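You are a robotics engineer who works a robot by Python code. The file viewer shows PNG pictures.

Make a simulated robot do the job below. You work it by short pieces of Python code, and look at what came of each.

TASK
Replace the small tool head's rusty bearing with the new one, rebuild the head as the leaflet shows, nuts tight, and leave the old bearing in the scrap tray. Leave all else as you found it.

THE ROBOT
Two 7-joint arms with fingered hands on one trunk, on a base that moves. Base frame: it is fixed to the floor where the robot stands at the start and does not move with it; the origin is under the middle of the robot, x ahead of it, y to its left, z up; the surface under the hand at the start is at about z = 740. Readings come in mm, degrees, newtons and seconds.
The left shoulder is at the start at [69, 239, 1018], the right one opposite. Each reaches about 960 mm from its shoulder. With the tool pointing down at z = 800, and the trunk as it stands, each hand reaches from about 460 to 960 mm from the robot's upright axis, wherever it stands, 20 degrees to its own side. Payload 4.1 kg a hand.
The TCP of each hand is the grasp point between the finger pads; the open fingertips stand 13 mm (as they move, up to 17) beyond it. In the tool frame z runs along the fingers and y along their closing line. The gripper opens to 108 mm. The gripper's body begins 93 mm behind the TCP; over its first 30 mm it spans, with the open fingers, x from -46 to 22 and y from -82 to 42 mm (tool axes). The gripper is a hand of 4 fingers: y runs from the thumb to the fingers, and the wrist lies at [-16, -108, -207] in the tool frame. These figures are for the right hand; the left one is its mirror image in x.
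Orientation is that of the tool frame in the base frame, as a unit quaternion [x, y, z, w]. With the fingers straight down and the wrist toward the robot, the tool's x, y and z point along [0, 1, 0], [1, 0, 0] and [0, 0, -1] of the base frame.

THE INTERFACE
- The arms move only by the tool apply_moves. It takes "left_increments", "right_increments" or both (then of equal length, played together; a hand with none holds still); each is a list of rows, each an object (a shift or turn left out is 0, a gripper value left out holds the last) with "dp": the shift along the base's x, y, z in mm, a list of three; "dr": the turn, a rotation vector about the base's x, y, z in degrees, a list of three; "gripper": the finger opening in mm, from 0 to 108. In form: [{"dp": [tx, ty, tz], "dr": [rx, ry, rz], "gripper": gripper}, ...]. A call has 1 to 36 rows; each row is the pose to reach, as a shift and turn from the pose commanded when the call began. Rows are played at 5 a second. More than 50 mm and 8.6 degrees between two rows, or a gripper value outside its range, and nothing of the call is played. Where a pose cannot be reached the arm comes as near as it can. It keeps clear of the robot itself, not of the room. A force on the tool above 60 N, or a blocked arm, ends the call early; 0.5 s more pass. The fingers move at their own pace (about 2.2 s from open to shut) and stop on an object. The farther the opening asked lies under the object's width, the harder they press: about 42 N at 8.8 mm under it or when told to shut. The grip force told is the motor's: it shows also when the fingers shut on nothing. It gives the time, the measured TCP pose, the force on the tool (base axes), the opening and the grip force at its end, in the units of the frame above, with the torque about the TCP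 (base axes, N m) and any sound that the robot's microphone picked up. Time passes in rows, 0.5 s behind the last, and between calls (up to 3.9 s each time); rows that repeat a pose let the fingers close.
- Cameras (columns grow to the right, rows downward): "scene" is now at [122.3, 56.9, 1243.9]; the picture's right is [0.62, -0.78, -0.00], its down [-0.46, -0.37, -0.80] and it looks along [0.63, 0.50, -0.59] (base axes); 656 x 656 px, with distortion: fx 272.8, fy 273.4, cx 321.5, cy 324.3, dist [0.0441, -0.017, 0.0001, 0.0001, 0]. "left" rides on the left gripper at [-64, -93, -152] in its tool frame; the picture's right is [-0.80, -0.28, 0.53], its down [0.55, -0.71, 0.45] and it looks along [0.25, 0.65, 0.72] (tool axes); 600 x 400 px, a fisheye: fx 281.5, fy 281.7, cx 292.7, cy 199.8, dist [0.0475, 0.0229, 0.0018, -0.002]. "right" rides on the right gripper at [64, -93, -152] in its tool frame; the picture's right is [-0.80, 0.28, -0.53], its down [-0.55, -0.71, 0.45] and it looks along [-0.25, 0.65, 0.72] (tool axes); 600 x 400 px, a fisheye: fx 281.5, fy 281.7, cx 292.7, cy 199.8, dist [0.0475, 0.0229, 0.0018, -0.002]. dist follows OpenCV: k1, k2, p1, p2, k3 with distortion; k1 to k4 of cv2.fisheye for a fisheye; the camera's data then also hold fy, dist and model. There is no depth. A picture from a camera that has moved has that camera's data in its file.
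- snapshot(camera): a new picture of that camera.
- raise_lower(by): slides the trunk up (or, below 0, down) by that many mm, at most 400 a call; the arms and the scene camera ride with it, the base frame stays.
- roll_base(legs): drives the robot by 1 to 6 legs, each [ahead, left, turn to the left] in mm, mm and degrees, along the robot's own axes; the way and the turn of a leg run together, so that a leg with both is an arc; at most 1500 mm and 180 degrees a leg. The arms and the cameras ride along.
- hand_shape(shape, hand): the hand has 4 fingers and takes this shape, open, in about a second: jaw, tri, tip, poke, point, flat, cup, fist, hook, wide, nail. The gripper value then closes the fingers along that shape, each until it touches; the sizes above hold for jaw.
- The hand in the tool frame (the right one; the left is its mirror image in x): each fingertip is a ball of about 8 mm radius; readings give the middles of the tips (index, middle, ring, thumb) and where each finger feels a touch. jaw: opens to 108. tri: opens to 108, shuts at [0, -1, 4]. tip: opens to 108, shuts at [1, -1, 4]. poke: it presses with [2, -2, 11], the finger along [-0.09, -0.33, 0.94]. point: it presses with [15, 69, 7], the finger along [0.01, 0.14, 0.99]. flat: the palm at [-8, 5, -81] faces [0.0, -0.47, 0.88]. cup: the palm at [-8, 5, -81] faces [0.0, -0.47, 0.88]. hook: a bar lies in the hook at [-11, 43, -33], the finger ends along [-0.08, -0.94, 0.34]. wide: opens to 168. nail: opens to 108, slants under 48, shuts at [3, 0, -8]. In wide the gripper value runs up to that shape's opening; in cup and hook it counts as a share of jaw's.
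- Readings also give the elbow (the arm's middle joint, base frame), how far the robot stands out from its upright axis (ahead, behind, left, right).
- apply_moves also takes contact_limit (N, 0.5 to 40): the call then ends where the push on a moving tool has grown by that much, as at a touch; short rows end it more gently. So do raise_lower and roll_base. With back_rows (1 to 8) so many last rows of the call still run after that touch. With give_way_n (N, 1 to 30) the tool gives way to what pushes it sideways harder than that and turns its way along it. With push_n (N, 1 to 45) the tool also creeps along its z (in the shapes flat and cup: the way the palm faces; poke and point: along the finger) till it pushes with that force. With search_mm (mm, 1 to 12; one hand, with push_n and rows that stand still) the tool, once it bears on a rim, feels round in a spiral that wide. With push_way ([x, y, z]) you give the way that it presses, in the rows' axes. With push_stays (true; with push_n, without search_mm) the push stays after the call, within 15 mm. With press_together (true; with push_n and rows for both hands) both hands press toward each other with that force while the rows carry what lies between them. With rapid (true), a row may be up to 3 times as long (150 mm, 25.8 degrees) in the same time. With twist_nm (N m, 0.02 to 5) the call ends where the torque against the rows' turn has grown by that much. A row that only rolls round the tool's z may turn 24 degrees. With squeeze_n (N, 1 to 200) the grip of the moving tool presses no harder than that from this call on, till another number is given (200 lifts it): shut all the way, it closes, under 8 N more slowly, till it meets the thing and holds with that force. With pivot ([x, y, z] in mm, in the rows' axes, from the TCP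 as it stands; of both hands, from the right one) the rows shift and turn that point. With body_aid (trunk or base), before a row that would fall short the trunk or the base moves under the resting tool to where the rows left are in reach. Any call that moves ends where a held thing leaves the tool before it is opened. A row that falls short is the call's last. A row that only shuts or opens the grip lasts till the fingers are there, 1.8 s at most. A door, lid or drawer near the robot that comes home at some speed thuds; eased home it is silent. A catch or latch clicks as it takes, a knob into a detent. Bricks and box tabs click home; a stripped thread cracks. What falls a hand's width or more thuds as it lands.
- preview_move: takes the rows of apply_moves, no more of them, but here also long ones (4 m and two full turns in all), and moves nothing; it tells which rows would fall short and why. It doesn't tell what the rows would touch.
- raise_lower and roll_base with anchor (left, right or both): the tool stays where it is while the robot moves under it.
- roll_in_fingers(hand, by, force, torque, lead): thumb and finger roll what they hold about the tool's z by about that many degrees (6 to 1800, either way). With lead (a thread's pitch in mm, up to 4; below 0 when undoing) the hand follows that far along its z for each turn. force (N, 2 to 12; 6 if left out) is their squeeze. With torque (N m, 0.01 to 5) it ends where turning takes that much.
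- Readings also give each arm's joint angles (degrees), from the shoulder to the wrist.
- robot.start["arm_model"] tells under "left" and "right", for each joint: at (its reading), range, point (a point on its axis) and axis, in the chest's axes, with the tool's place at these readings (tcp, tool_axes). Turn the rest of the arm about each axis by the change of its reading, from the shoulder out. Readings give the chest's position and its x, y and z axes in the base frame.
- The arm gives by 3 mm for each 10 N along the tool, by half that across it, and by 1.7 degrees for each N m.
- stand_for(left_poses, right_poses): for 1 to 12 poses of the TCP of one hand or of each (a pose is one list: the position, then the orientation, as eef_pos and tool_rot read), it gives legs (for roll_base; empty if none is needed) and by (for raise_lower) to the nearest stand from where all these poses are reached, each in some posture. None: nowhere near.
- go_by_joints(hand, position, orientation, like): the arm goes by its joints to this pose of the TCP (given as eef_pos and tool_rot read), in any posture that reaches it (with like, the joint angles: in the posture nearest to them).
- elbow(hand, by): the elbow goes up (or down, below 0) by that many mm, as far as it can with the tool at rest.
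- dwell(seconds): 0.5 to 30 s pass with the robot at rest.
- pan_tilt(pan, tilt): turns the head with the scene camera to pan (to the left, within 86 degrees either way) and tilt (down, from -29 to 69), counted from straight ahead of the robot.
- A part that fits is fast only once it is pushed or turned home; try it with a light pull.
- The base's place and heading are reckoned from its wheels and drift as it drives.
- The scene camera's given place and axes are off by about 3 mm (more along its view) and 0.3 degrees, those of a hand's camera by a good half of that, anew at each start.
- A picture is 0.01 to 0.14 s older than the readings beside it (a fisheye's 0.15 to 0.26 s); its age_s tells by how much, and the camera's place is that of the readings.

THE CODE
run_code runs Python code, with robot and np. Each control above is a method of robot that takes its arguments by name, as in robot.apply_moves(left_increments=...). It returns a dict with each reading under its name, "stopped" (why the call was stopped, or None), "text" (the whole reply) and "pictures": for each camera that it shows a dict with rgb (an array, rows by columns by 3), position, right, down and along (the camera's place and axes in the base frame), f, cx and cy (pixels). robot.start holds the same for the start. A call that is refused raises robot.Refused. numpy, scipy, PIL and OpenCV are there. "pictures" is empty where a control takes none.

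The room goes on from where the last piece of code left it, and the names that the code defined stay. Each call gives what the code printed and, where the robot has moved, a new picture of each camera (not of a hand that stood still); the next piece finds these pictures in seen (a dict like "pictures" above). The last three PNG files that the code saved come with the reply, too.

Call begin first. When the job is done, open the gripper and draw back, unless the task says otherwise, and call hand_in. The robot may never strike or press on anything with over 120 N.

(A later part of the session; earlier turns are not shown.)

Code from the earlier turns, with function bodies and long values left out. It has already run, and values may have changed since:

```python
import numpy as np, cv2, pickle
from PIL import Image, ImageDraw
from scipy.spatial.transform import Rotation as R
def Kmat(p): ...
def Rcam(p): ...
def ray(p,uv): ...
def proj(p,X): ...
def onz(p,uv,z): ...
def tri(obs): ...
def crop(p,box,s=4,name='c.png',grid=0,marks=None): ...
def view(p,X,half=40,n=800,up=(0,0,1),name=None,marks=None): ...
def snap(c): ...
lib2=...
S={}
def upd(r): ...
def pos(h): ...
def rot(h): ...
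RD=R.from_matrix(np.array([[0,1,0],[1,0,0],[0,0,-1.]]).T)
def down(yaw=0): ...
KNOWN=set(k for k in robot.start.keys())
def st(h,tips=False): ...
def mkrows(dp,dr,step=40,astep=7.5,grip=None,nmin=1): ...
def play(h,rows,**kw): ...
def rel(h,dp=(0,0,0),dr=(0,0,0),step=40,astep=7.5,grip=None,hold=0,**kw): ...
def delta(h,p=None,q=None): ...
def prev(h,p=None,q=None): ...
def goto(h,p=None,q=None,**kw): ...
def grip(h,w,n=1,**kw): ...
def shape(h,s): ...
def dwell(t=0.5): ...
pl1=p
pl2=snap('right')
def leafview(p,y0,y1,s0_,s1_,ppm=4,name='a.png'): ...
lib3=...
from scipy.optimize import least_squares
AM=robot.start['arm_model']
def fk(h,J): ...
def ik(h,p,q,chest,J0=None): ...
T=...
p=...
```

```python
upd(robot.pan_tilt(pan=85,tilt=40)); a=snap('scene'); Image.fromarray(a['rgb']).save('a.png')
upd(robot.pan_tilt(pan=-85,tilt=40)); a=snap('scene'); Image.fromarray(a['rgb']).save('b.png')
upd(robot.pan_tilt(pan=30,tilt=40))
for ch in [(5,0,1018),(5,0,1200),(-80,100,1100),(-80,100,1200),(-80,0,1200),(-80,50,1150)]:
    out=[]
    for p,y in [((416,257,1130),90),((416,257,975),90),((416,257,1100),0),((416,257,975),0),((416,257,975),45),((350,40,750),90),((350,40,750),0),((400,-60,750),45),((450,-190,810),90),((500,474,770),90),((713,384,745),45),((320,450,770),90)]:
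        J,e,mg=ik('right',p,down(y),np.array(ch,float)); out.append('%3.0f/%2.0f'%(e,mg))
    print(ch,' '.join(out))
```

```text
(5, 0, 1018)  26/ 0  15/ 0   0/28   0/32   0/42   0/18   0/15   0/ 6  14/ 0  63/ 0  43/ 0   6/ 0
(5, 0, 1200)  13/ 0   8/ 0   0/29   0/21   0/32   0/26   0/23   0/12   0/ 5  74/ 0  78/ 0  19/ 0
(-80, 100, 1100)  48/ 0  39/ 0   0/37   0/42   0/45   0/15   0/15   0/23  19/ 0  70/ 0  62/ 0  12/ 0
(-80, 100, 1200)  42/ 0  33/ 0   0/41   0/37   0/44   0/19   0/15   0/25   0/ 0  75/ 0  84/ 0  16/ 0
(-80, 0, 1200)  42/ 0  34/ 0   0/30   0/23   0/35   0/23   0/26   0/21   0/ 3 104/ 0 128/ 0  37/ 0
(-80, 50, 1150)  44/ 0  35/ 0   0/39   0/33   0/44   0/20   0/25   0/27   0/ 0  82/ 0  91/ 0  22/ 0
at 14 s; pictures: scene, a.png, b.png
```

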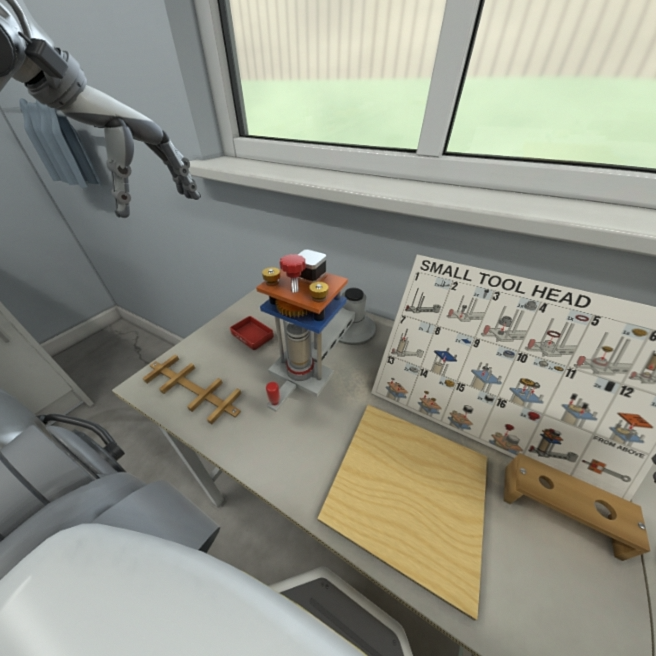

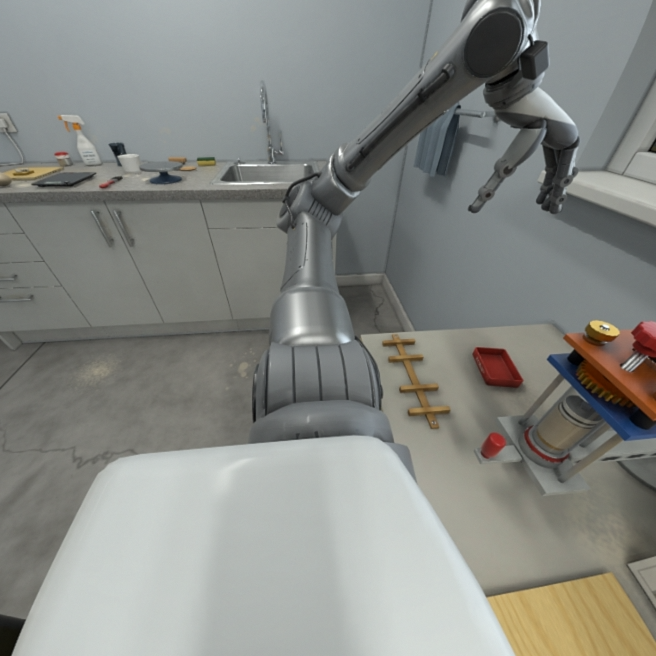

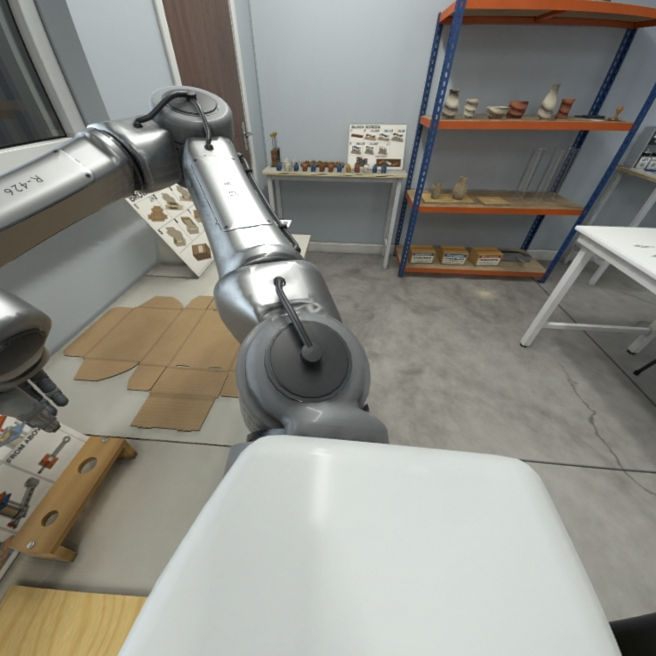

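```python
upd(robot.raise_lower(by=130)); st('right'); st('left')
upd(robot.roll_base(legs=[[-70,80,0]])); st('right'); st('left',1)
print(S['robot x, y, heading'],S['chest position'],S['chest axes'])
upd(robot.pan_tilt(pan=12,tilt=42))
shape('left','tip'); st('left',1)
print(prev('left',(416,330,1200),down(-90)))
```

```text
right t 16.7 pos [ 470.3 -258.6 1011.1] rpy [ -0.3   0.3 -24.7] F [-0.2, 0.6, -1.4] T [-0.03, 0.02, 0.01] w 9.1 gf 0.1 stop: None
left t 16.7 pos [ 411.7  513.6 1228.7] rpy [-0.1  0.1  0.1] F [-0.2, -0.2, -0.1] T [0.0, 0.02, 0.02] w 107.4 gf 0.0 stop: None
right t 18.4 pos [ 399.7 -180.1 1011.5] rpy [ -0.4   0.4 -24.5] F [-0.6, -0.2, 0.0] T [-0.03, 0.06, 0.01] w 9.1 gf 0.1 stop: None
left t 18.4 pos [ 340.1  592.9 1229.6] rpy [-0.1  0.1  0.2] F [0.1, 0.4, 0.0] T [-0.02, -0.01, 0.01] w 107.4 gf 0.0 stop: None
   tips [[-9.9, 60.6, 3.9], [9.2, 62.1, 3.4], [28.5, 62.6, -0.4], [6.8, -60.9, 1.4]] J [-2.7, 92.2, 54.1, 120.6, 99.4, -101.2, 32.6] elb [15.3, 698.1, 1188.3]
[-67.5, 75.8, 0.0] [-67.2, 80.1, 1148.0] [[1.0, 0.0019, -0.0026], [-0.0019, 1.0, -0.0005], [0.0026, 0.0005, 1.0]]
left t 20.6 pos [ 339.9  593.2 1229.6] rpy [-0.1  0.1  0.2] F [0.7, 0.3, -0.5] T [0.0, 0.01, -0.01] w 100.6 gf 0.1 stop: None
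   tips [[-1.2, 60.7, 2.6], [10.0, -3.1, -45.8], [27.1, -7.8, -55.9], [6.8, -60.9, 1.4]] J [-2.7, 92.2, 54.2, 120.6, 99.4, -101.3, 32.6] elb [11.3, 699.5, 1186.6]
every row is in reach
left fingertips at the last pose, as now bent (base frame): [[415.0, 267.0, 1198.0], [425.0, 332.0, 1250.0], [442.0, 336.0, 1260.0], [422.0, 389.0, 1199.0]]
at 21 s; pictures: scene, right, left
```

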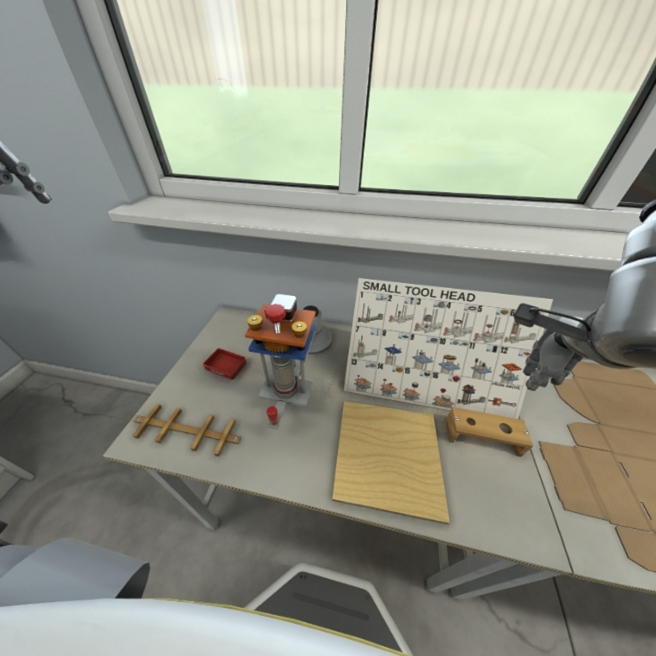

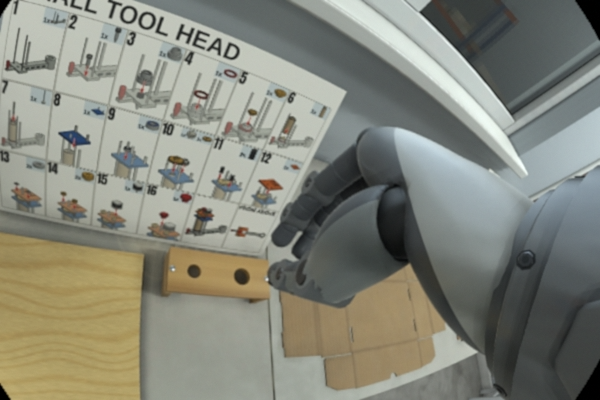

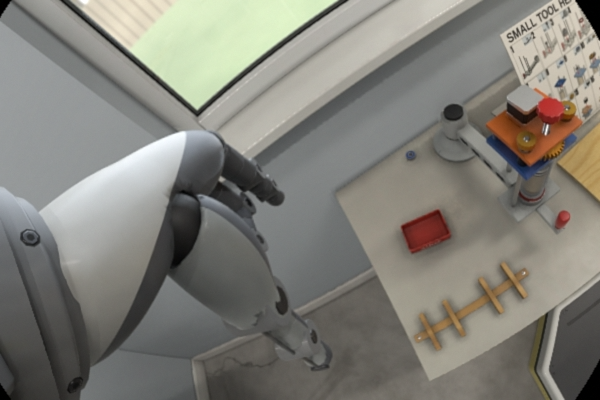

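```python
goto('left',(416,300,1180),down(-90),grip=70); st('left',1)
QO=R.from_euler('y',-20,degrees=True)*down(0)
print(prev('right',(400,80,990),QO))
goto('right',(400,80,990),QO); st('right',1)
goto('left',(416,257,1130),down(-90),hold=2); st('left',1)
dwell(0.5)
L1=snap('left');R1=snap('right');S1=snap('scene')
view(L1,(430,257,1010),85,1000,name='a.png');view(R1,(430,257,1010),85,1000,name='b.png')
```

```text
left t 26.7 pos [ 416.8  298.7 1181.5] rpy [ -0.2  -0.3 -90.1] F [-0.3, -0.4, -0.4] T [0.0, -0.02, 0.02] w 74.5 gf 0.0 stop: None
   tips [[-0.6, 42.7, 3.7], [9.9, -4.6, -51.3], [27.5, -7.2, -59.7], [5.2, -42.5, 3.0]] J [-37.7, 137.6, 61.3, 104.4, 160.5, -65.8, -54.4] elb [130.2, 570.6, 1403.3]
   > left joints allow a turn about the tool's z of: [40.0, -140.0]
every row is in reach
right fingertips at the last pose, as now bent (base frame): [[413.0, 89.0, 989.0], [412.0, 71.0, 989.0], [411.0, 54.0, 993.0], [387.0, 81.0, 981.0]]
right t 28.6 pos [401.5  80.4 986.4] rpy [ -0.2 -20.    0. ] F [0.5, -0.5, -1.2] T [0.01, 0.02, 0.0] w 9.1 gf 0.0 stop: None
   tips [[6.9, 13.4, 4.5], [-10.2, 11.6, 4.1], [-27.0, 12.9, 0.0], [0.3, -13.8, 2.5]] J [107.9, 32.0, -87.2, 133.1, -128.7, 101.1, -55.2] elb [382.7, -182.3, 1306.0]
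   > right joints allow a turn about the tool's z of: [270.0, -160.0]
left t 30.3 pos [ 416.   255.3 1127.9] rpy [  0.1   0.2 -90.1] F [-0.1, 0.3, 0.7] T [0.01, -0.02, 0.03] w 74.5 gf 0.0 stop: None
   tips [[-0.6, 42.7, 3.7], [9.9, -4.6, -51.3], [27.5, -7.2, -59.7], [5.2, -42.5, 3.0]] J [-47.0, 139.5, 69.1, 112.2, 153.3, -55.8, -48.0] elb [159.7, 565.7, 1386.6]
   > left_mean force: [0.2, -0.48, -0.17]
   > right_mean force: [0.07, 0.13, -0.22]
   > left joints allow a turn about the tool's z of: [30.0, -120.0]
at 31 s; pictures: scene, right, left, a.png, b.png
```

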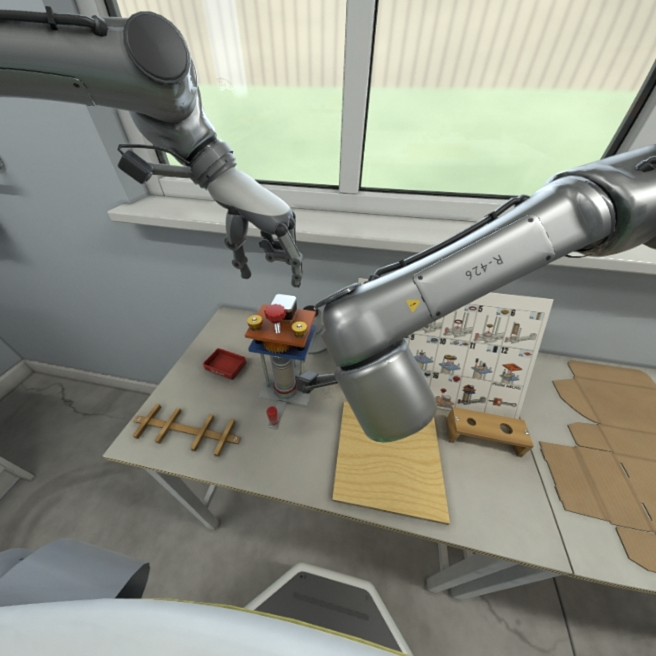

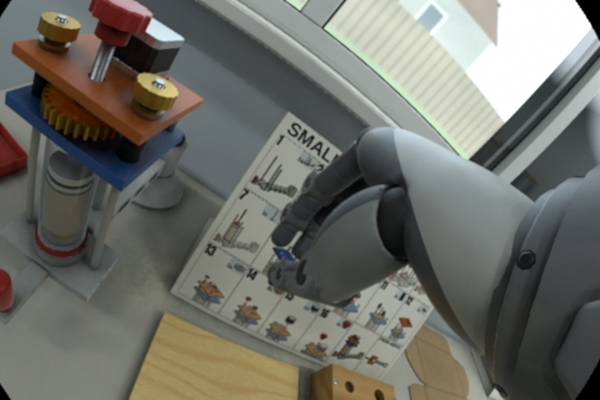

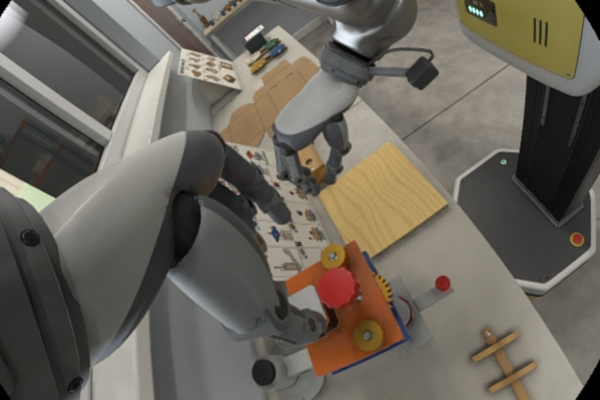

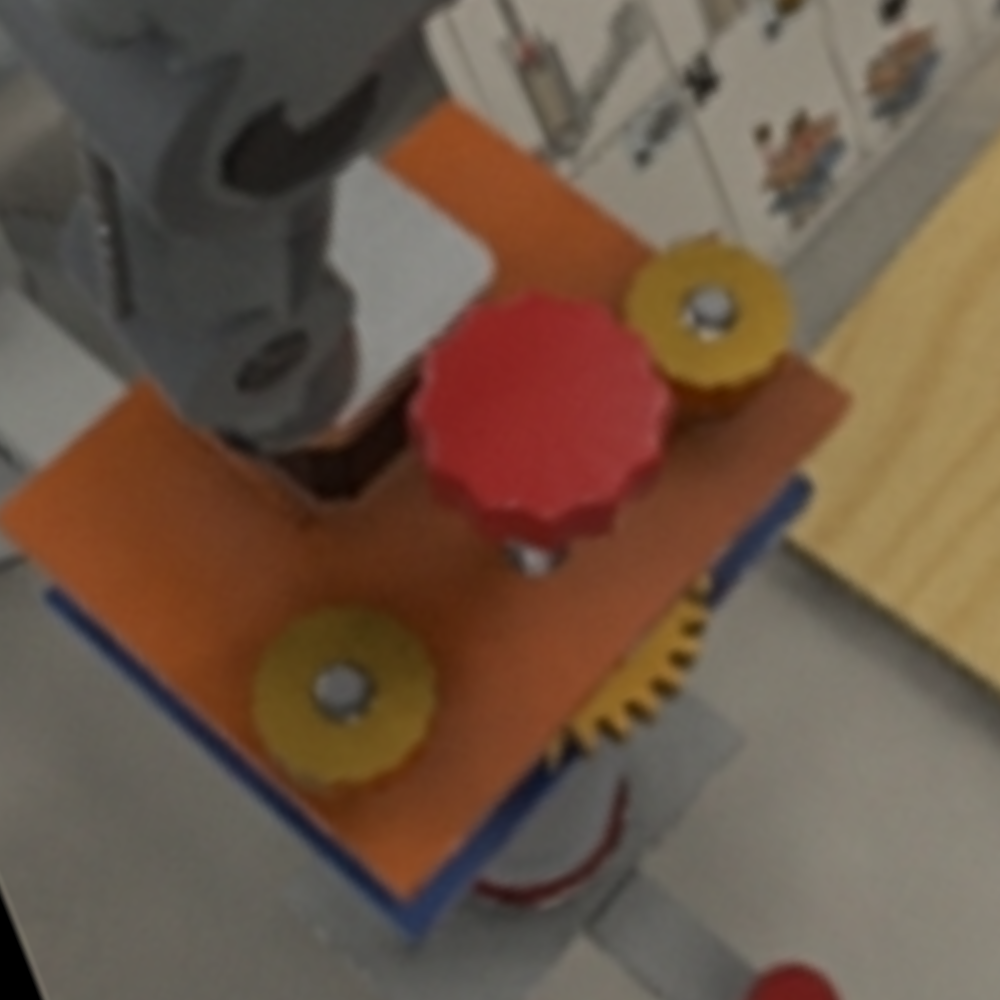

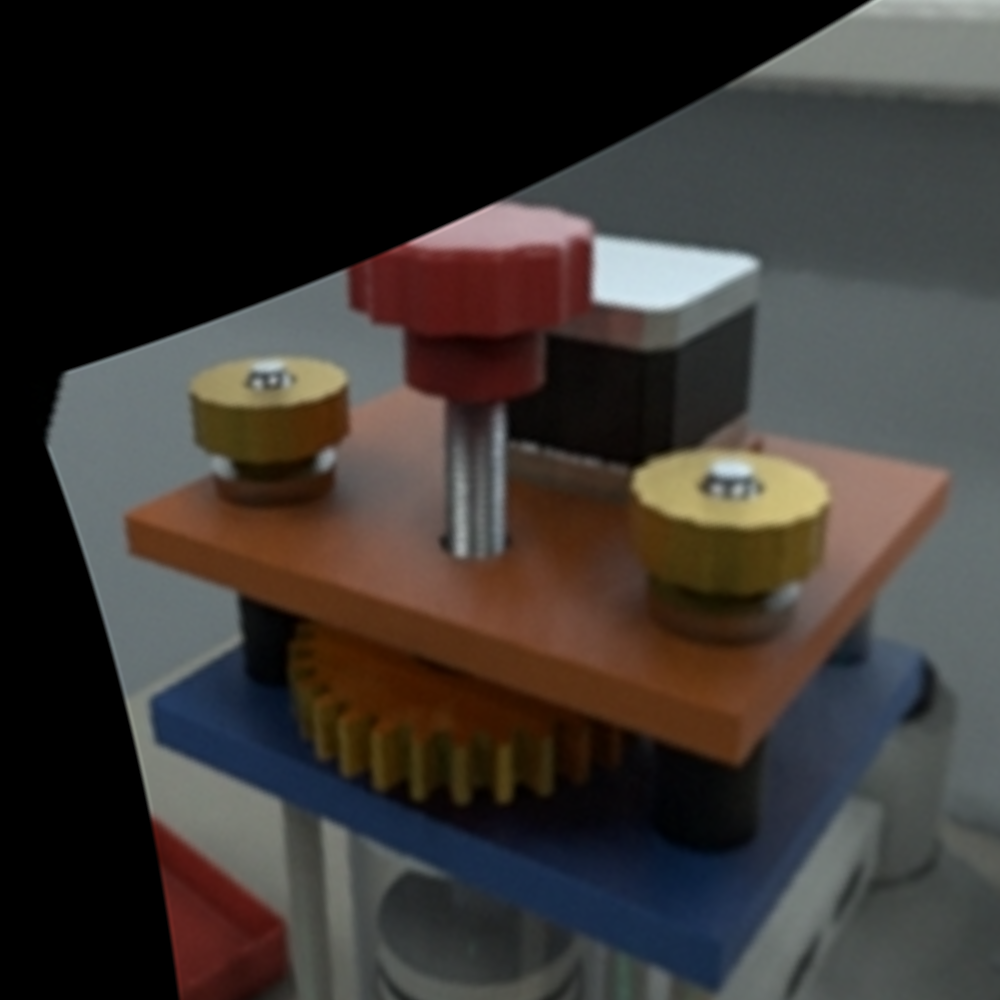

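```python
lib4=r'''
def fine(h,p=None,q=None,tol=0.35,n=3,**kw):
    r=goto(h,p,q,hold=2,**kw)
    if r['stopped']: return r
    for i in range(n):
        dp,dr=delta(h,p,q)
        if np.linalg.norm(dp)<tol and np.linalg.norm(dr)<0.25: break
        r=rel(h,dp,dr,hold=2)
        if r['stopped']: break
    return r
CAML={'left':(np.array([-64,-93,-152.]),np.array([[-0.80,-0.28,0.53],[0.55,-0.71,0.45],[0.25,0.65,0.72]]).T),
      'right':(np.array([64,-93,-152.]),np.array([[-0.80,0.28,-0.53],[-0.55,-0.71,0.45],[-0.25,0.65,0.72]]).T)}
def lookpose(h,cam,target,uv,qref):
    """tool pose with the camera at cam and target at pixel uv, nearest to qref"""
    t,M=CAML[h]; p=dict(robot.start['pictures'][h]); p['right'],p['down'],p['along']=M.T
    d=qref.apply(ray(p,uv)); w=np.array(target,float)-np.array(cam,float); w/=np.linalg.norm(w)
    ax=np.cross(d,w); q=R.from_rotvec(ax/np.linalg.norm(ax)*np.arccos(d@w))*qref
    return np.array(cam)-q.apply(t),q
'''
open('lib4.py','w').write(lib4); exec(lib4)
upd(robot.elbow(hand='left',by=-120)); st('left',1)
PO,QO=lookpose('right',(275,155,1070),(416,257,1030),(195,105),QO)
print(PO,(QO*RD.inv()).as_euler('xyz',degrees=True)); print(prev('right',PO,QO))
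for nm,t in dict(tip=(0,20,12),knuck=(25,44,-60),wrist=(-16,-108,-207)).items(): print(nm,PO+QO.apply(t))
```

```text
left t 31.9 pos [ 416.   255.4 1128. ] rpy [  0.1   0.2 -90.1] F [0.7, -0.5, -0.4] T [0.0, 0.0, 0.0] w 74.5 gf 0.0 stop: None
   tips [[-0.6, 42.7, 3.7], [9.9, -4.6, -51.3], [27.5, -7.2, -59.7], [5.2, -42.5, 3.0]] J [-66.3, 136.4, 92.4, 113.9, 141.1, -61.0, -37.8] elb [175.7, 592.5, 1337.9]
   > left hand out of reach, approached as far as the arm can: row 1
[435.8 163.2 970.3] [ 10.  -27.5  16.1]
every row is in reach
right fingertips at the last pose, as now bent (base frame): [[444.0, 173.0, 975.0], [450.0, 156.0, 972.0], [455.0, 139.0, 974.0], [424.0, 158.0, 963.0]]
tip [457.5 171.6 969.1]
knuck [ 441.2  179.5 1046.9]
wrist [ 268.8   61.3 1098.8]
at 32 s; pictures: scene
```

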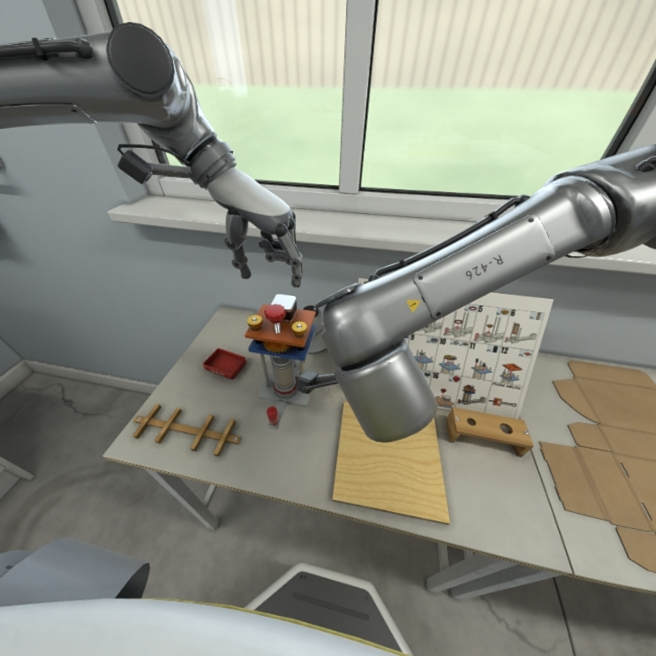

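```python
def fakecam(h,P,Q):
    t,M=CAML[h]; p=dict(robot.start['pictures'][h]); u,s,vt=np.linalg.svd(M); M=u@vt
    p['right'],p['down'],p['along']=(Q.as_matrix()@M).T; p['position']=np.array(P)+Q.apply(t); return p
def qobs(yaw,pitch,roll=0): return R.from_euler('z',yaw,degrees=True)*R.from_euler('y',-pitch,degrees=True)*R.from_euler('x',roll,degrees=True)*RD
for cam,y,pi in [((270,150,1070),0,35),((270,150,1070),0,45),((260,170,1070),-5,40),((250,200,1070),-15,40)]:
    Q=qobs(y,pi); P=np.array(cam)-Q.apply(CAML['right'][0]); p=fakecam('right',P,Q)
    print(cam,y,pi,'P',P,'knuck',P+Q.apply((25,44,-60)),proj(p,[(416,257,970),(416,257,1030),(416,257,1100),(416,300,1060),(416,214,1060)]).round().tolist(), ik('right',P,Q,np.array(S['chest position']),S['right_joint angles']))
```

```text
(270, 150, 1070) 0 35 P [433.4  86.  998.8] knuck [ 435.   111.  1073.2] [[39.0, 154.0], [75.0, 65.0], [142.0, -47.0], [51.0, -14.0], [160.0, 54.0]] (array([ 135.6,   13.8, -116.1,  130.2, -129.7,   87.2,  -23.9]), np.float64(0.058788721578548836), np.float64(13.774188217601022))
(270, 150, 1070) 0 45 P [ 443.2   86.  1028.3] knuck [ 431.9  111.  1101.8] [[7.0, 194.0], [47.0, 104.0], [117.0, -5.0], [27.0, 23.0], [132.0, 96.0]] (array([ 141.1,    7.4, -120.1,  130.4, -130.2,   92.1,  -15.9]), np.float64(0.0647139978602695), np.float64(13.606416087404966))
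(260, 170, 1070) -5 40 P [ 422.7   91.5 1013.3] knuck [ 420.1  116.8 1087.6] [[33.0, 179.0], [71.0, 90.0], [140.0, -19.0], [44.0, 8.0], [159.0, 83.0]] (array([ 140.4,    7.2, -116. ,  127.9, -121.8,   90.5,  -18.5]), np.float64(0.046652253234101), np.float64(16.12304636144384))
(250, 200, 1070) -15 40 P [ 396.6   94.5 1013.3] knuck [ 398.4  119.9 1087.6] [[33.0, 182.0], [71.0, 92.0], [142.0, -19.0], [37.0, 5.0], [163.0, 85.0]] (array([ 142.9,    2.7, -113.2,  122.8, -107.9,   92.3,  -17.7]), np.float64(0.03340412085680167), np.float64(21.204721987331297))
at 32 s; pictures: none, as the robot has not moved
```

```python
HP=np.array([(10,20,12),(-35,20,8),(8,-22,10),(25,44,-40),(25,44,-70),(-45,44,-60),(25,-56,-60),(25,-10,-110),(25,-70,-140)],float)
def boxd(X,lo,hi): return np.linalg.norm(np.maximum(np.maximum(np.array(lo)-X,X-np.array(hi)),0),axis=1).min()
cam=np.array((262,165,1075.)); tg=np.array((416,257,1030.))
P0,Q0=lookpose('right',cam,tg,(165,115),qobs(0,20))
w=(tg-cam)/np.linalg.norm(tg-cam)
for a in range(-80,41,20):
    Q=R.from_rotvec(w*np.radians(a))*Q0; P=cam-Q.apply(CAML['right'][0]); p=fakecam('right',P,Q)
    J,e,mg=ik('right',P,Q,np.array(S['chest position']),S['right_joint angles'])
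    print(a,P,'clr %.0f'%boxd(P+Q.apply(HP),(390,197,740),(505,317,1060)),proj(p,[(416,257,970),(416,257,1100),(416,300,1060)]).round().tolist(),J,'%.1f %.0f'%(e,mg), 'wrist',P+Q.apply((-16,-108,-207)))
```

```text
-80 [ 443.   188.9 1125.1] clr 56 [[79.0, 100.0], [273.0, 139.0], [226.0, 74.0]] [ 144.5   13.1 -106.3  125.1 -142.8   88.5 -100.9] 0.1 19 wrist [ 217.2  136.9 1157.8]
-60 [ 450.2  162.7 1095.9] clr 36 [[80.0, 131.0], [276.0, 101.0], [209.0, 55.0]] [ 141.5   15.9 -108.   126.7 -141.1   87.5  -82.9] 0.1 17 wrist [ 228.   116.6 1153.5]
-40 [ 449.7  145.7 1059.8] clr 33 [[91.0, 160.0], [267.0, 65.0], [187.0, 43.0]] [ 137.9   17.6 -109.6  128.1 -140.2   85.9  -64.3] 0.1 16 wrist [ 235.8   97.9 1141.8]
-20 [ 441.8  140.1 1021. ] clr 24 [[111.0, 182.0], [246.0, 32.0], [160.0, 39.0]] [ 133.8   18.4 -110.7  129.3 -140.5   84.   -45.5] 0.1 15 wrist [ 239.6   82.9 1124.1]
0 [427.2 146.5 984.4] clr 31 [[137.0, 195.0], [214.0, 8.0], [134.0, 46.0]] [ 129.3   18.  -111.1  130.2 -141.9   82.2  -26.6] 0.1 14 wrist [ 238.9   73.6 1102.7]
20 [407.9 164.2 954.3] clr 19 [[165.0, 199.0], [174.0, -3.0], [111.0, 61.0]] [ 124.8   16.5 -110.8  130.6 -144.3   80.6   -7.5] 0.1 13 wrist [ 233.8   71.  1079.9]
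40 [386.  191.  934.3] clr 0 [[193.0, 193.0], [131.0, 0.0], [96.0, 84.0]] [ 120.9   14.1 -109.9  130.4 -147.5   79.5   11.8] 0.1 14 wrist [ 224.9   75.5 1058.7]
at 32 s; pictures: none, as the robot has not moved
```

```python
cam=np.array((258,152,1070.)); tg=np.array((416,257,1030.))
PO,QO=lookpose('right',cam,tg,(135,112),qobs(0,25,0))
p=fakecam('right',PO,QO)
print(PO,'clr %.0f'%boxd(PO+QO.apply(HP),(390,197,740),(505,317,1060)),proj(p,[(416,257,970),(416,257,1100),(416,300,1060)]).round().tolist(),prev('right',PO,QO))
assert boxd(PO+QO.apply(HP),(390,197,740),(505,317,1060))>40
fine('right',PO,QO); st('right',1)
VR=[R1,snap('right')]
VL=[L1]
grip('left',30)
for P,y in [((450,250,1120),-90),((440,215,1120),-110),((470,270,1120),-60),((470,300,1120),-30)]:
    t=prev('left',P,down(y))
    if not t.startswith('every'): print(P,y,t); continue
    goto('left',P,down(y),hold=2); dwell(0.5); st('left',1); VL.append(snap('left'))
ims=[view(v,(440,257,1010),90,500) for v in VL[1:]]
M=Image.new('RGB',(1000,1000))
for i,im in enumerate(ims): M.paste(im,((i%2)*500,(i//2)*500))
M.save('a.png')
```

```text
[428.4 126.7 991.3] clr 51 [[108.0, 193.0], [183.0, 9.0], [106.0, 45.0]] every row is in reach
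right fingertips at the last pose, as now bent (base frame): [[439.0, 134.0, 998.0], [441.0, 116.0, 995.0], [442.0, 99.0, 996.0], [417.0, 124.0, 982.0]]
right t 36.0 pos [429.6 126.4 990.7] rpy [  9.5 -34.9   4.3] F [0.5, -0.8, -0.1] T [-0.03, 0.01, -0.01] w 9.1 gf 0.0 stop: None
   tips [[6.9, 13.4, 4.5], [-10.2, 11.6, 4.1], [-27.0, 12.9, 0.0], [0.3, -13.8, 2.5]] J [115.7, 24.6, -101.1, 135.0, -148.0, 98.8, -38.6] elb [366.8, -123.2, 1335.7]
   > left_mean force: [0.1, 0.27, -0.23]
   > right_mean force: [-0.19, -0.06, -0.12]
   > right joints allow a turn about the tool's z of: [90.0, -30.0]
left t 39.1 pos [ 448.8  250.4 1121.6] rpy [  0.    0.  -89.7] F [0.7, 0.4, 0.5] T [-0.03, 0.01, 0.0] w 30.7 gf 0.1 stop: None
   tips [[0.1, 22.5, 3.9], [8.9, -4.8, -51.0], [26.5, -8.4, -59.1], [0.7, -22.8, 2.8]] J [-64.2, 140.9, 86.7, 107.3, 143.5, -60.0, -42.6] elb [196.8, 572.0, 1346.5]
   > left_mean force: [-0.26, 0.14, -0.27]
   > right_mean force: [0.07, 0.2, -0.25]
(440, 215, 1120) -110 left hand would fall short: row 3 (row 3: joint 1, 2 at its end (1 is at the shoulder); short by 9.0 mm and 5.0 degrees; another posture of the arm reaches the last pose; with body_aid the robot looks for a place from which the rows are in reach)
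left fingertips at the last pose, as now bent (base frame): [[432.0, 195.0, 1116.0], [449.0, 217.0, 1171.0], [468.0, 214.0, 1180.0], [448.0, 237.0, 1117.0]]
left t 40.9 pos [ 469.3  270.4 1121.3] rpy [  0.3  -0.2 -60.1] F [-0.2, -0.1, -0.4] T [0.0, 0.02, -0.01] w 30.7 gf 0.1 stop: None
   tips [[0.1, 22.5, 3.9], [8.9, -4.8, -51.0], [26.5, -8.4, -59.1], [0.7, -22.8, 2.8]] J [-49.8, 137.4, 68.6, 116.7, 129.2, -43.2, -9.7] elb [155.4, 577.6, 1378.6]
   > left_mean force: [0.32, -0.14, -0.31]
   > right_mean force: [-0.14, -0.12, -0.3]
left t 42.9 pos [ 471.3  298.8 1120.3] rpy [ -0.1   0.2 -30.2] F [-0.6, 0.0, 0.4] T [0.04, 0.0, -0.01] w 30.7 gf 0.0 stop: None
   tips [[0.1, 22.5, 3.9], [8.9, -4.8, -51.0], [26.5, -8.4, -59.1], [0.7, -22.8, 2.8]] J [-34.9, 136.0, 50.1, 127.7, 102.1, -38.2, 38.0] elb [122.0, 579.2, 1403.7]
   > left_mean force: [0.25, 0.21, -0.04]
   > right_mean force: [0.18, 0.37, -0.11]
at 43 s; pictures: scene, right, left, a.png
```

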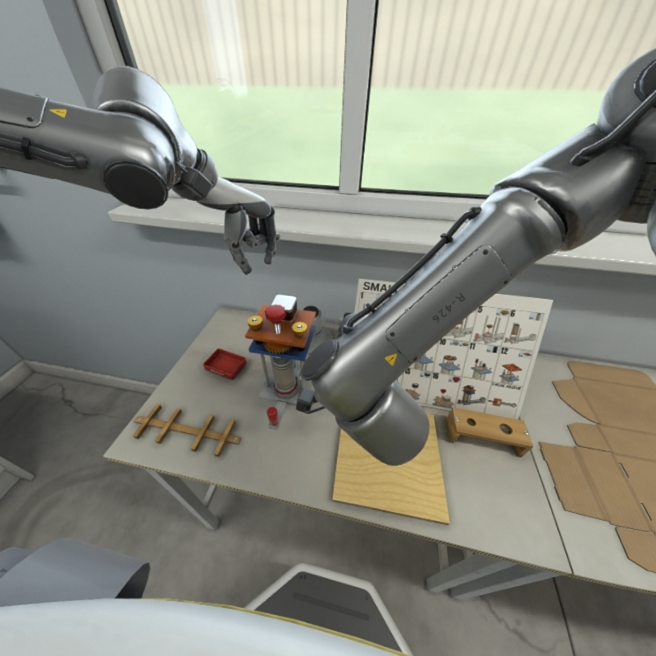

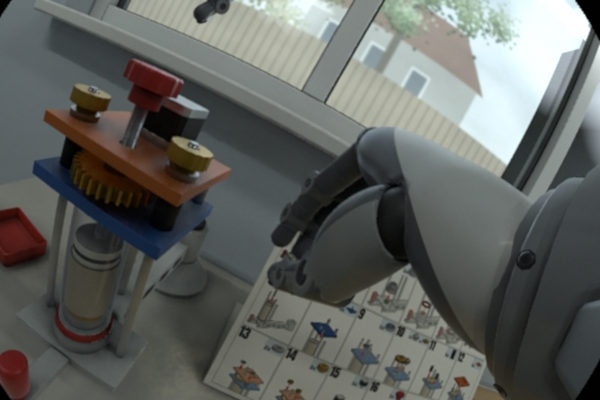

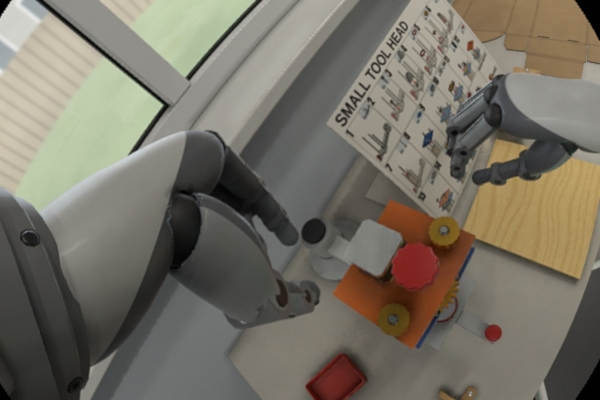

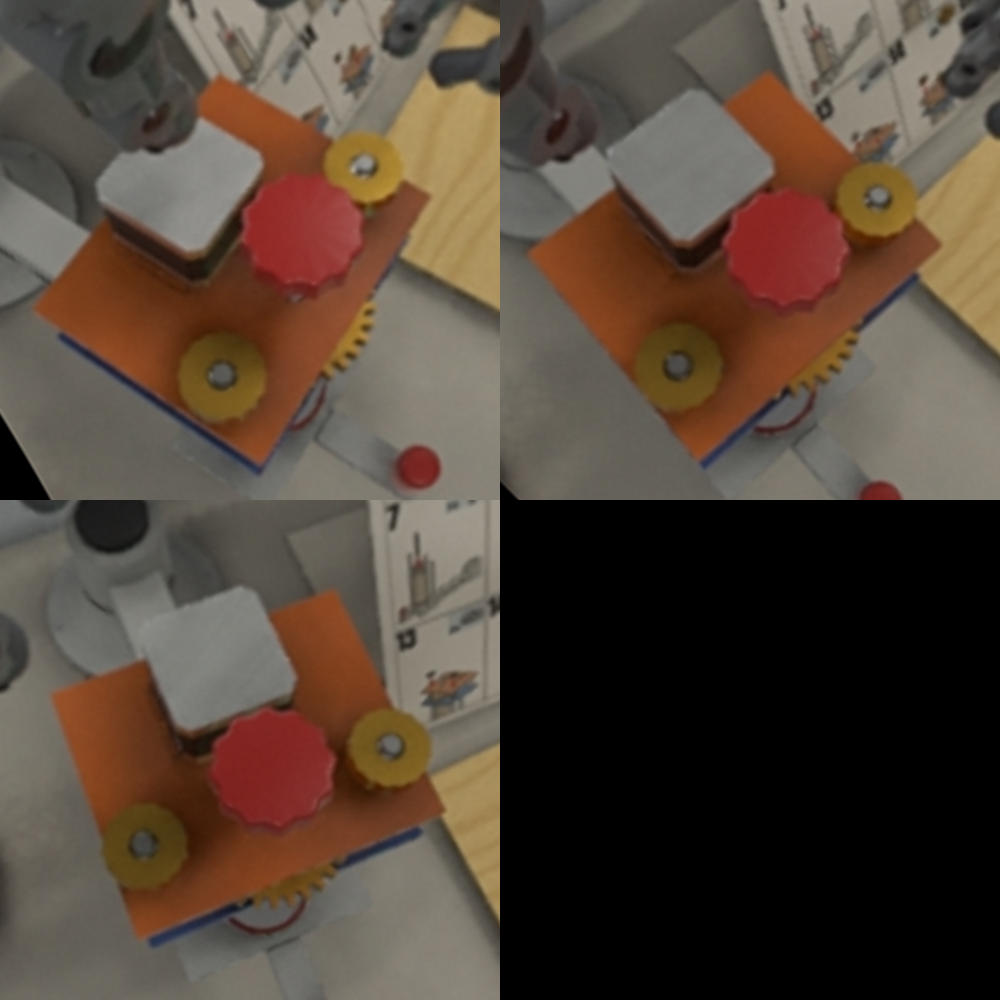

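```python
lib5=r'''
def vpix(p,X,half,n,xy,up=(0,0,1)):
    o=np.array(p['position']);a=np.array(X,float)-o;a/=np.linalg.norm(a)
    r=np.cross(a,up);r/=np.linalg.norm(r);d=np.cross(a,r)
    t=(np.array(xy,float)-(n-1)/2)/(n/2)*half
    return proj(p,np.array(X)+t[0]*r+t[1]*d)
def corr(p,c):
    M=Rcam(p); q=dict(p); q['position']=np.array(p['position'])+M@c[:3]
    q['right'],q['down'],q['along']=(M@R.from_rotvec(np.radians(c[3:])).as_matrix()).T
    return q
def mont(ims,cols,name):
    w=max(i.width for i in ims);h=max(i.height for i in ims);rows=(len(ims)+cols-1)//cols
    M=Image.new('RGB',(w*cols,h*rows))
    for i,im in enumerate(ims): M.paste(im,((i%cols)*w,(i//cols)*h))
    M.save(name)
'''
open('lib5.py','w').write(lib5); exec(lib5)
view(VR[1],(430,257,1010),85,1000,name='a.png')
```

```text
at 43 s; pictures: a.png
```

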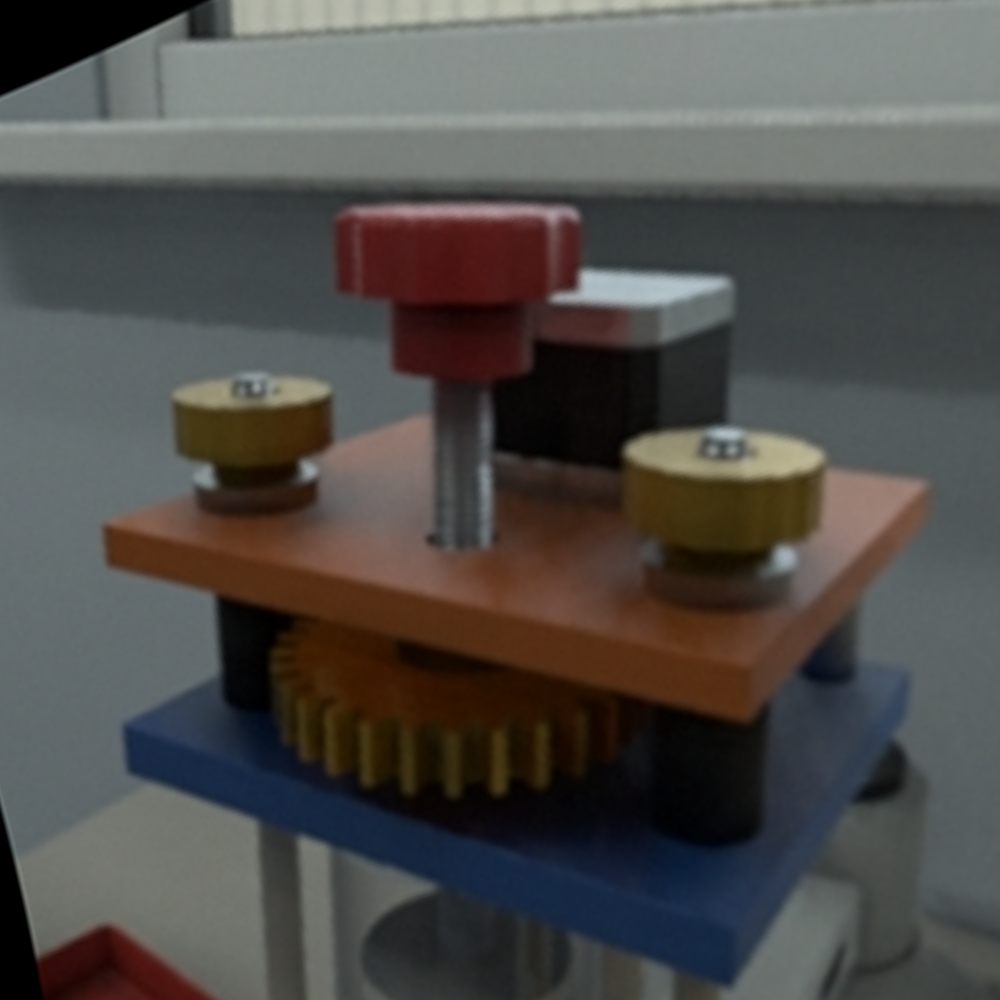

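```python
A=((430,257,1010),85,1000);B=((440,257,1010),90,500)
picks=[('left',L1,A,dict(sL=(341,686),sR=(711,301),cFL=(405,902),cFR=(853,399),cBR=(447,98),kn=(540,402))),
('left',VL[1],B,dict(sL=(222,373),sR=(364,164),cFL=(259,464),cFR=(431,195),cBL=(35,310),cBR=(219,74),kn=(303,228))),
('left',VL[2],B,dict(sL=(178,366),sR=(378,196),cFL=(201,461),cFR=(442,243),cBL=(29,252),cBR=(269,71),kn=(286,246))),
('left',VL[3],B,dict(sL=(143,345),sR=(392,244),cFL=(139,438),cFR=(445,309),cBL=(52,194),cBR=(336,89),kn=(273,267))),
('right',R1,A,dict(sL=(268,367),sR=(732,469),cFL=(126,515),cFR=(742,715),cBR=(950,475))),
('right',VR[1],A,dict(sL=(252,377),sR=(725,433),cFL=(104,526),cFR=(752,667),cBR=(930,483)))]
OBS=[(h,p,n,vpix(p,*v,xy)) for h,p,v,d in picks for n,xy in d.items()]
def ba(OBS):
    names=sorted(set(o[2] for o in OBS))
    X0=np.array([tri([(o[1],o[3]) for o in OBS if o[2]==n])[0] for n in names])
    def f(x):
        c={'left':x[:6],'right':x[6:12]};X=x[12:].reshape(-1,3)
        r=[(proj(corr(p,c[h]),X[names.index(n)])-uv)/0.5 for h,p,n,uv in OBS]
        return np.r_[np.ravel(r),x[:12]/np.array([1.2,1.2,2,.17,.17,.17]*2)]
    s=least_squares(f,np.r_[np.zeros(12),X0.ravel()],loss='soft_l1')
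    C=np.linalg.inv(s.jac.T@s.jac); sd=np.sqrt(np.diag(C))
    X=s.x[12:].reshape(-1,3)
    for i,n in enumerate(names): print(n,X0[i],'->',X[i],'+-',sd[12+3*i:15+3*i])
    print('left',s.x[:6].round(2).tolist(),sd[:6].round(2).tolist()); print('right',s.x[6:12].round(2).tolist(),sd[6:12].round(2).tolist())
    print('rms px',np.sqrt(np.mean(s.fun[:-12]**2))*.5)
    return {'left':s.x[:6],'right':s.x[6:12]},dict(zip(names,X))
CC,PT=ba(OBS)
```

```text
cBL [ 492.9  317.  1002.9] -> [ 491.4  314.3 1002.1] +- [1.8 0.6 4.6]
cBR [ 492.8  199.6 1006. ] -> [ 492.   197.2 1004. ] +- [1.2 1.  2.7]
cFL [ 396.1  316.6 1004.4] -> [ 394.7  314.3 1000.7] +- [0.4 0.4 2.7]
cFR [ 396.4  199.4 1005. ] -> [ 395.7  196.7 1002.6] +- [0.6 1.  2.7]
kn [ 419.1  259.6 1061.6] -> [ 418.3  257.2 1060. ] +- [0.6 1.1 3.6]
sL [ 420.4  302.7 1027.9] -> [ 418.9  300.5 1024.8] +- [0.5 0.4 2.6]
sR [ 420.6  213.6 1028.2] -> [ 419.6  211.3 1026.3] +- [0.7 0.9 2.6]
left [0.97, -1.46, 2.31, 0.01, 0.1, -0.3] [1.2, 1.19, 1.49, 0.15, 0.19, 0.29]
right [1.76, 2.82, -2.53, 0.06, 0.07, -0.97] [1.14, 2.66, 0.88, 0.18, 0.17, 0.33]
rms px 0.6563286296562056
at 43 s; pictures: none, as the robot has not moved
```

```python
lib6=r'''
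from scipy.ndimage import map_coordinates, gaussian_filter
def labimg(p):
    if '_lab' not in p:
        a=cv2.cvtColor(p['rgb'].astype(np.float32)/255,cv2.COLOR_RGB2Lab)
        p['_lab']=np.stack([gaussian_filter(a[...,i],0.5) for i in range(3)],-1)
    return p['_lab']
def edges(p,P,T,search=2.5,wts=(1,1,1),thr=2.5,img=None):
    lab=labimg(p if img is None else img)
    uv=proj(p,P).reshape(-1,2); t=proj(p,P+0.2*T).reshape(-1,2)-uv; t/=np.linalg.norm(t,axis=1)[:,None]+1e-12; n=np.c_[-t[:,1],t[:,0]]
    s=np.arange(-search-0.75,search+0.76,0.25); prof=0
    for a in(-1,0,1):
        q=uv[:,None,:]+s[None,:,None]*n[:,None,:]+a*t[:,None,:]
        prof=prof+np.stack([map_coordinates(lab[...,i],[q[...,1],q[...,0]],order=1,mode='nearest')*wts[i] for i in range(3)],-1)/3
    g=np.linalg.norm(prof[:,4:]-prof[:,:-4],axis=2); s=s[2:-2]
    k=g[:,1:-1].argmax(1)+1; i=np.arange(len(uv))
    a,b,c=g[i,k-1],g[i,k],g[i,k+1]; ok=(b>=a)&(b>=c)&(b>thr)
    off=s[k]+0.25*np.clip(0.5*(a-c)/(a-2*b+c-1e-9),-1,1)
    H,W=lab.shape[:2]; ok&=(uv[:,0]>4)&(uv[:,0]<W-5)&(uv[:,1]>4)&(uv[:,1]<H-5)
    return uv+off[:,None]*n,n,ok
def seg(a,b,n=12,t0=.06,t1=.94):
    a=np.array(a,float);b=np.array(b,float);t=np.linspace(t0,t1,n)[:,None]
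    return a+(b-a)*t,np.tile((b-a)/np.linalg.norm(b-a),(n,1))
def circ(c,r,n=24,a0=0,a1=360):
    a=np.radians(np.linspace(a0,a1,n,endpoint=(a1-a0)<360))
    return np.array(c,float)+r*np.c_[np.cos(a),np.sin(a),0*a],np.c_[-np.sin(a),np.cos(a),0*a]
def sil(p,c,r,z0,z1,n=6):
    """the two side outlines of an upright cylinder"""
    d=np.array(c[:2],float)-np.array(p['position'][:2]);D=np.linalg.norm(d);d/=D;e=np.array([-d[1],d[0]])
    out=[]
    for s in(1,-1):
        xy=np.array(c[:2])+s*r*np.sqrt(1-(r/D)**2)*e-r*r/D*d
        out.append(seg((*xy,z0),(*xy,z1),n,0,1))
    return cat(out)
def cat(L): return np.concatenate([l[0] for l in L]),np.concatenate([l[1] for l in L])
def efit(x0,model,prior,searches=(3,2,1.5),wts=(1,1,1),thr=2.5,verbose=True,fs=0.3):
    """model(x) -> list of (cam, P, T)"""
    x=np.array(x0,float);x0=x.copy();prior=np.array(prior,float)
    for sr in searches:
        E=[edges(p,P,T,sr,wts,thr) for p,P,T in model(x)]
        def res(x): return [(((proj(p,P).reshape(-1,2)-e[0])*e[1]).sum(1))[e[2]] for (p,P,T),e in zip(model(x),E)]
        def f(x):
            r=np.concatenate(res(x))/fs
            return np.r_[np.sign(r)*np.sqrt(np.log1p(r*r))*0.7,(x-x0)/prior]
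        s=least_squares(f,x,x_scale=np.minimum(prior,1.0),diff_step=None,max_nfev=40); x=s.x
    sd=np.sqrt(np.diag(np.linalg.inv(s.jac.T@s.jac)))
    if verbose: print('n/med res',[(len(r),round(float(np.median(abs(r))),2) if len(r) else None) for r in res(x)])
    return x,sd
'''
open('lib6.py','w').write(lib6); exec(lib6)
for v in VL+VR: labimg(v)
def hframe(x,y,a):
    Rz=R.from_euler('z',a,degrees=True)
    return lambda u,v,z: Rz.apply([u,v,0])+np.array([x,y,z])
def model(x):
    H=hframe(*x[:3]); f,b,w,zt,sp,rn,zn=x[3:10]
    out=[]
    for i,v in enumerate(VL+VR):
        p=corr(v,x[10:16] if i<4 else x[16:22]); p=corr(p,x[22+6*i:28+6*i])
        FL,FR,BL,BR=H(-f,w,zt),H(-f,-w,zt),H(b,w,zt),H(b,-w,zt)
        if i<4: L=[seg(FL,FR,16),seg(FL,BL,10,.5,.94),seg(FR,BR,10,.55,.94),seg(BL,BR,5,.03,.15),seg(BL,BR,5,.88,.97),seg(FL,BL,3,.03,.1)]+[circ(H(0,s*sp,zn),rn,20) for s in(1,-1)]
        else:
            dz=np.array([0,0,-8.]); L=[seg(FL,FR,16),seg(FR,BR,8),seg(FL+dz,FR+dz,16),seg(FR+dz,BR+dz,8),seg(FL,FL+dz,3,.25,.75),seg(BR,BR+dz,3,.25,.75),seg(FL,BL,3,.03,.12),seg(BL,BR,4,.88,.97)]+[circ(H(0,s*sp,zn),rn,12,-40,110) for s in(1,-1)]+[sil(p,H(0,s*sp,0),rn,zn-8,zn-2,4) for s in(1,-1)]
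        out.append((p,*cat(L)))
    return out
x0=np.r_[420.5,258.2,0,24,72,58.5,1005,44.5,14,1026,np.zeros(12),np.zeros(36)]
pr=np.r_[[10]*10,[1.2,1.2,1.8,.17,.17,.17]*2,[.2,.2,.2,.04,.04,.04]*6]
x,sd=efit(x0,model,pr,searches=(4,2.5,1.5))
print(x[:10].round(2).tolist(),sd[:10].round(2).tolist());print(x[10:22].round(2).tolist(),sd[10:22].round(2).tolist());print(x[22:].reshape(6,6).round(2).tolist())
m=model(x); mont([view(p,(440,257,1010),85,500,marks=P) for p,P,T in m],3,'a.png')
xcal=x
```

```text
n/med res [(87, 0.17), (86, 0.27), (88, 0.17), (89, 0.24), (94, 0.19), (99, 0.24)]
[419.63, 256.2, 0.3, 25.39, 72.78, 58.97, 1002.74, 44.62, 13.9, 1023.11] [0.35, 0.36, 0.12, 0.15, 0.33, 0.24, 0.99, 0.18, 0.07, 0.95]
[1.0, -1.59, 2.47, -0.11, 0.13, -0.26, 1.14, 3.15, -1.93, -0.32, -0.18, -0.02] [0.69, 0.65, 0.85, 0.11, 0.11, 0.11, 0.69, 0.92, 0.66, 0.11, 0.11, 0.07]
[[0.28, 0.11, 0.01, -0.02, 0.05, -0.02], [-0.27, 0.19, 0.12, -0.03, -0.05, 0.03], [0.39, -0.24, -0.13, 0.03, 0.07, -0.04], [-0.37, -0.1, 0.04, 0.01, -0.07, 0.02], [-0.4, 0.22, -0.38, -0.0, -0.08, -0.04], [0.43, -0.13, 0.36, -0.02, 0.07, 0.04]]
at 43 s; pictures: a.png
```

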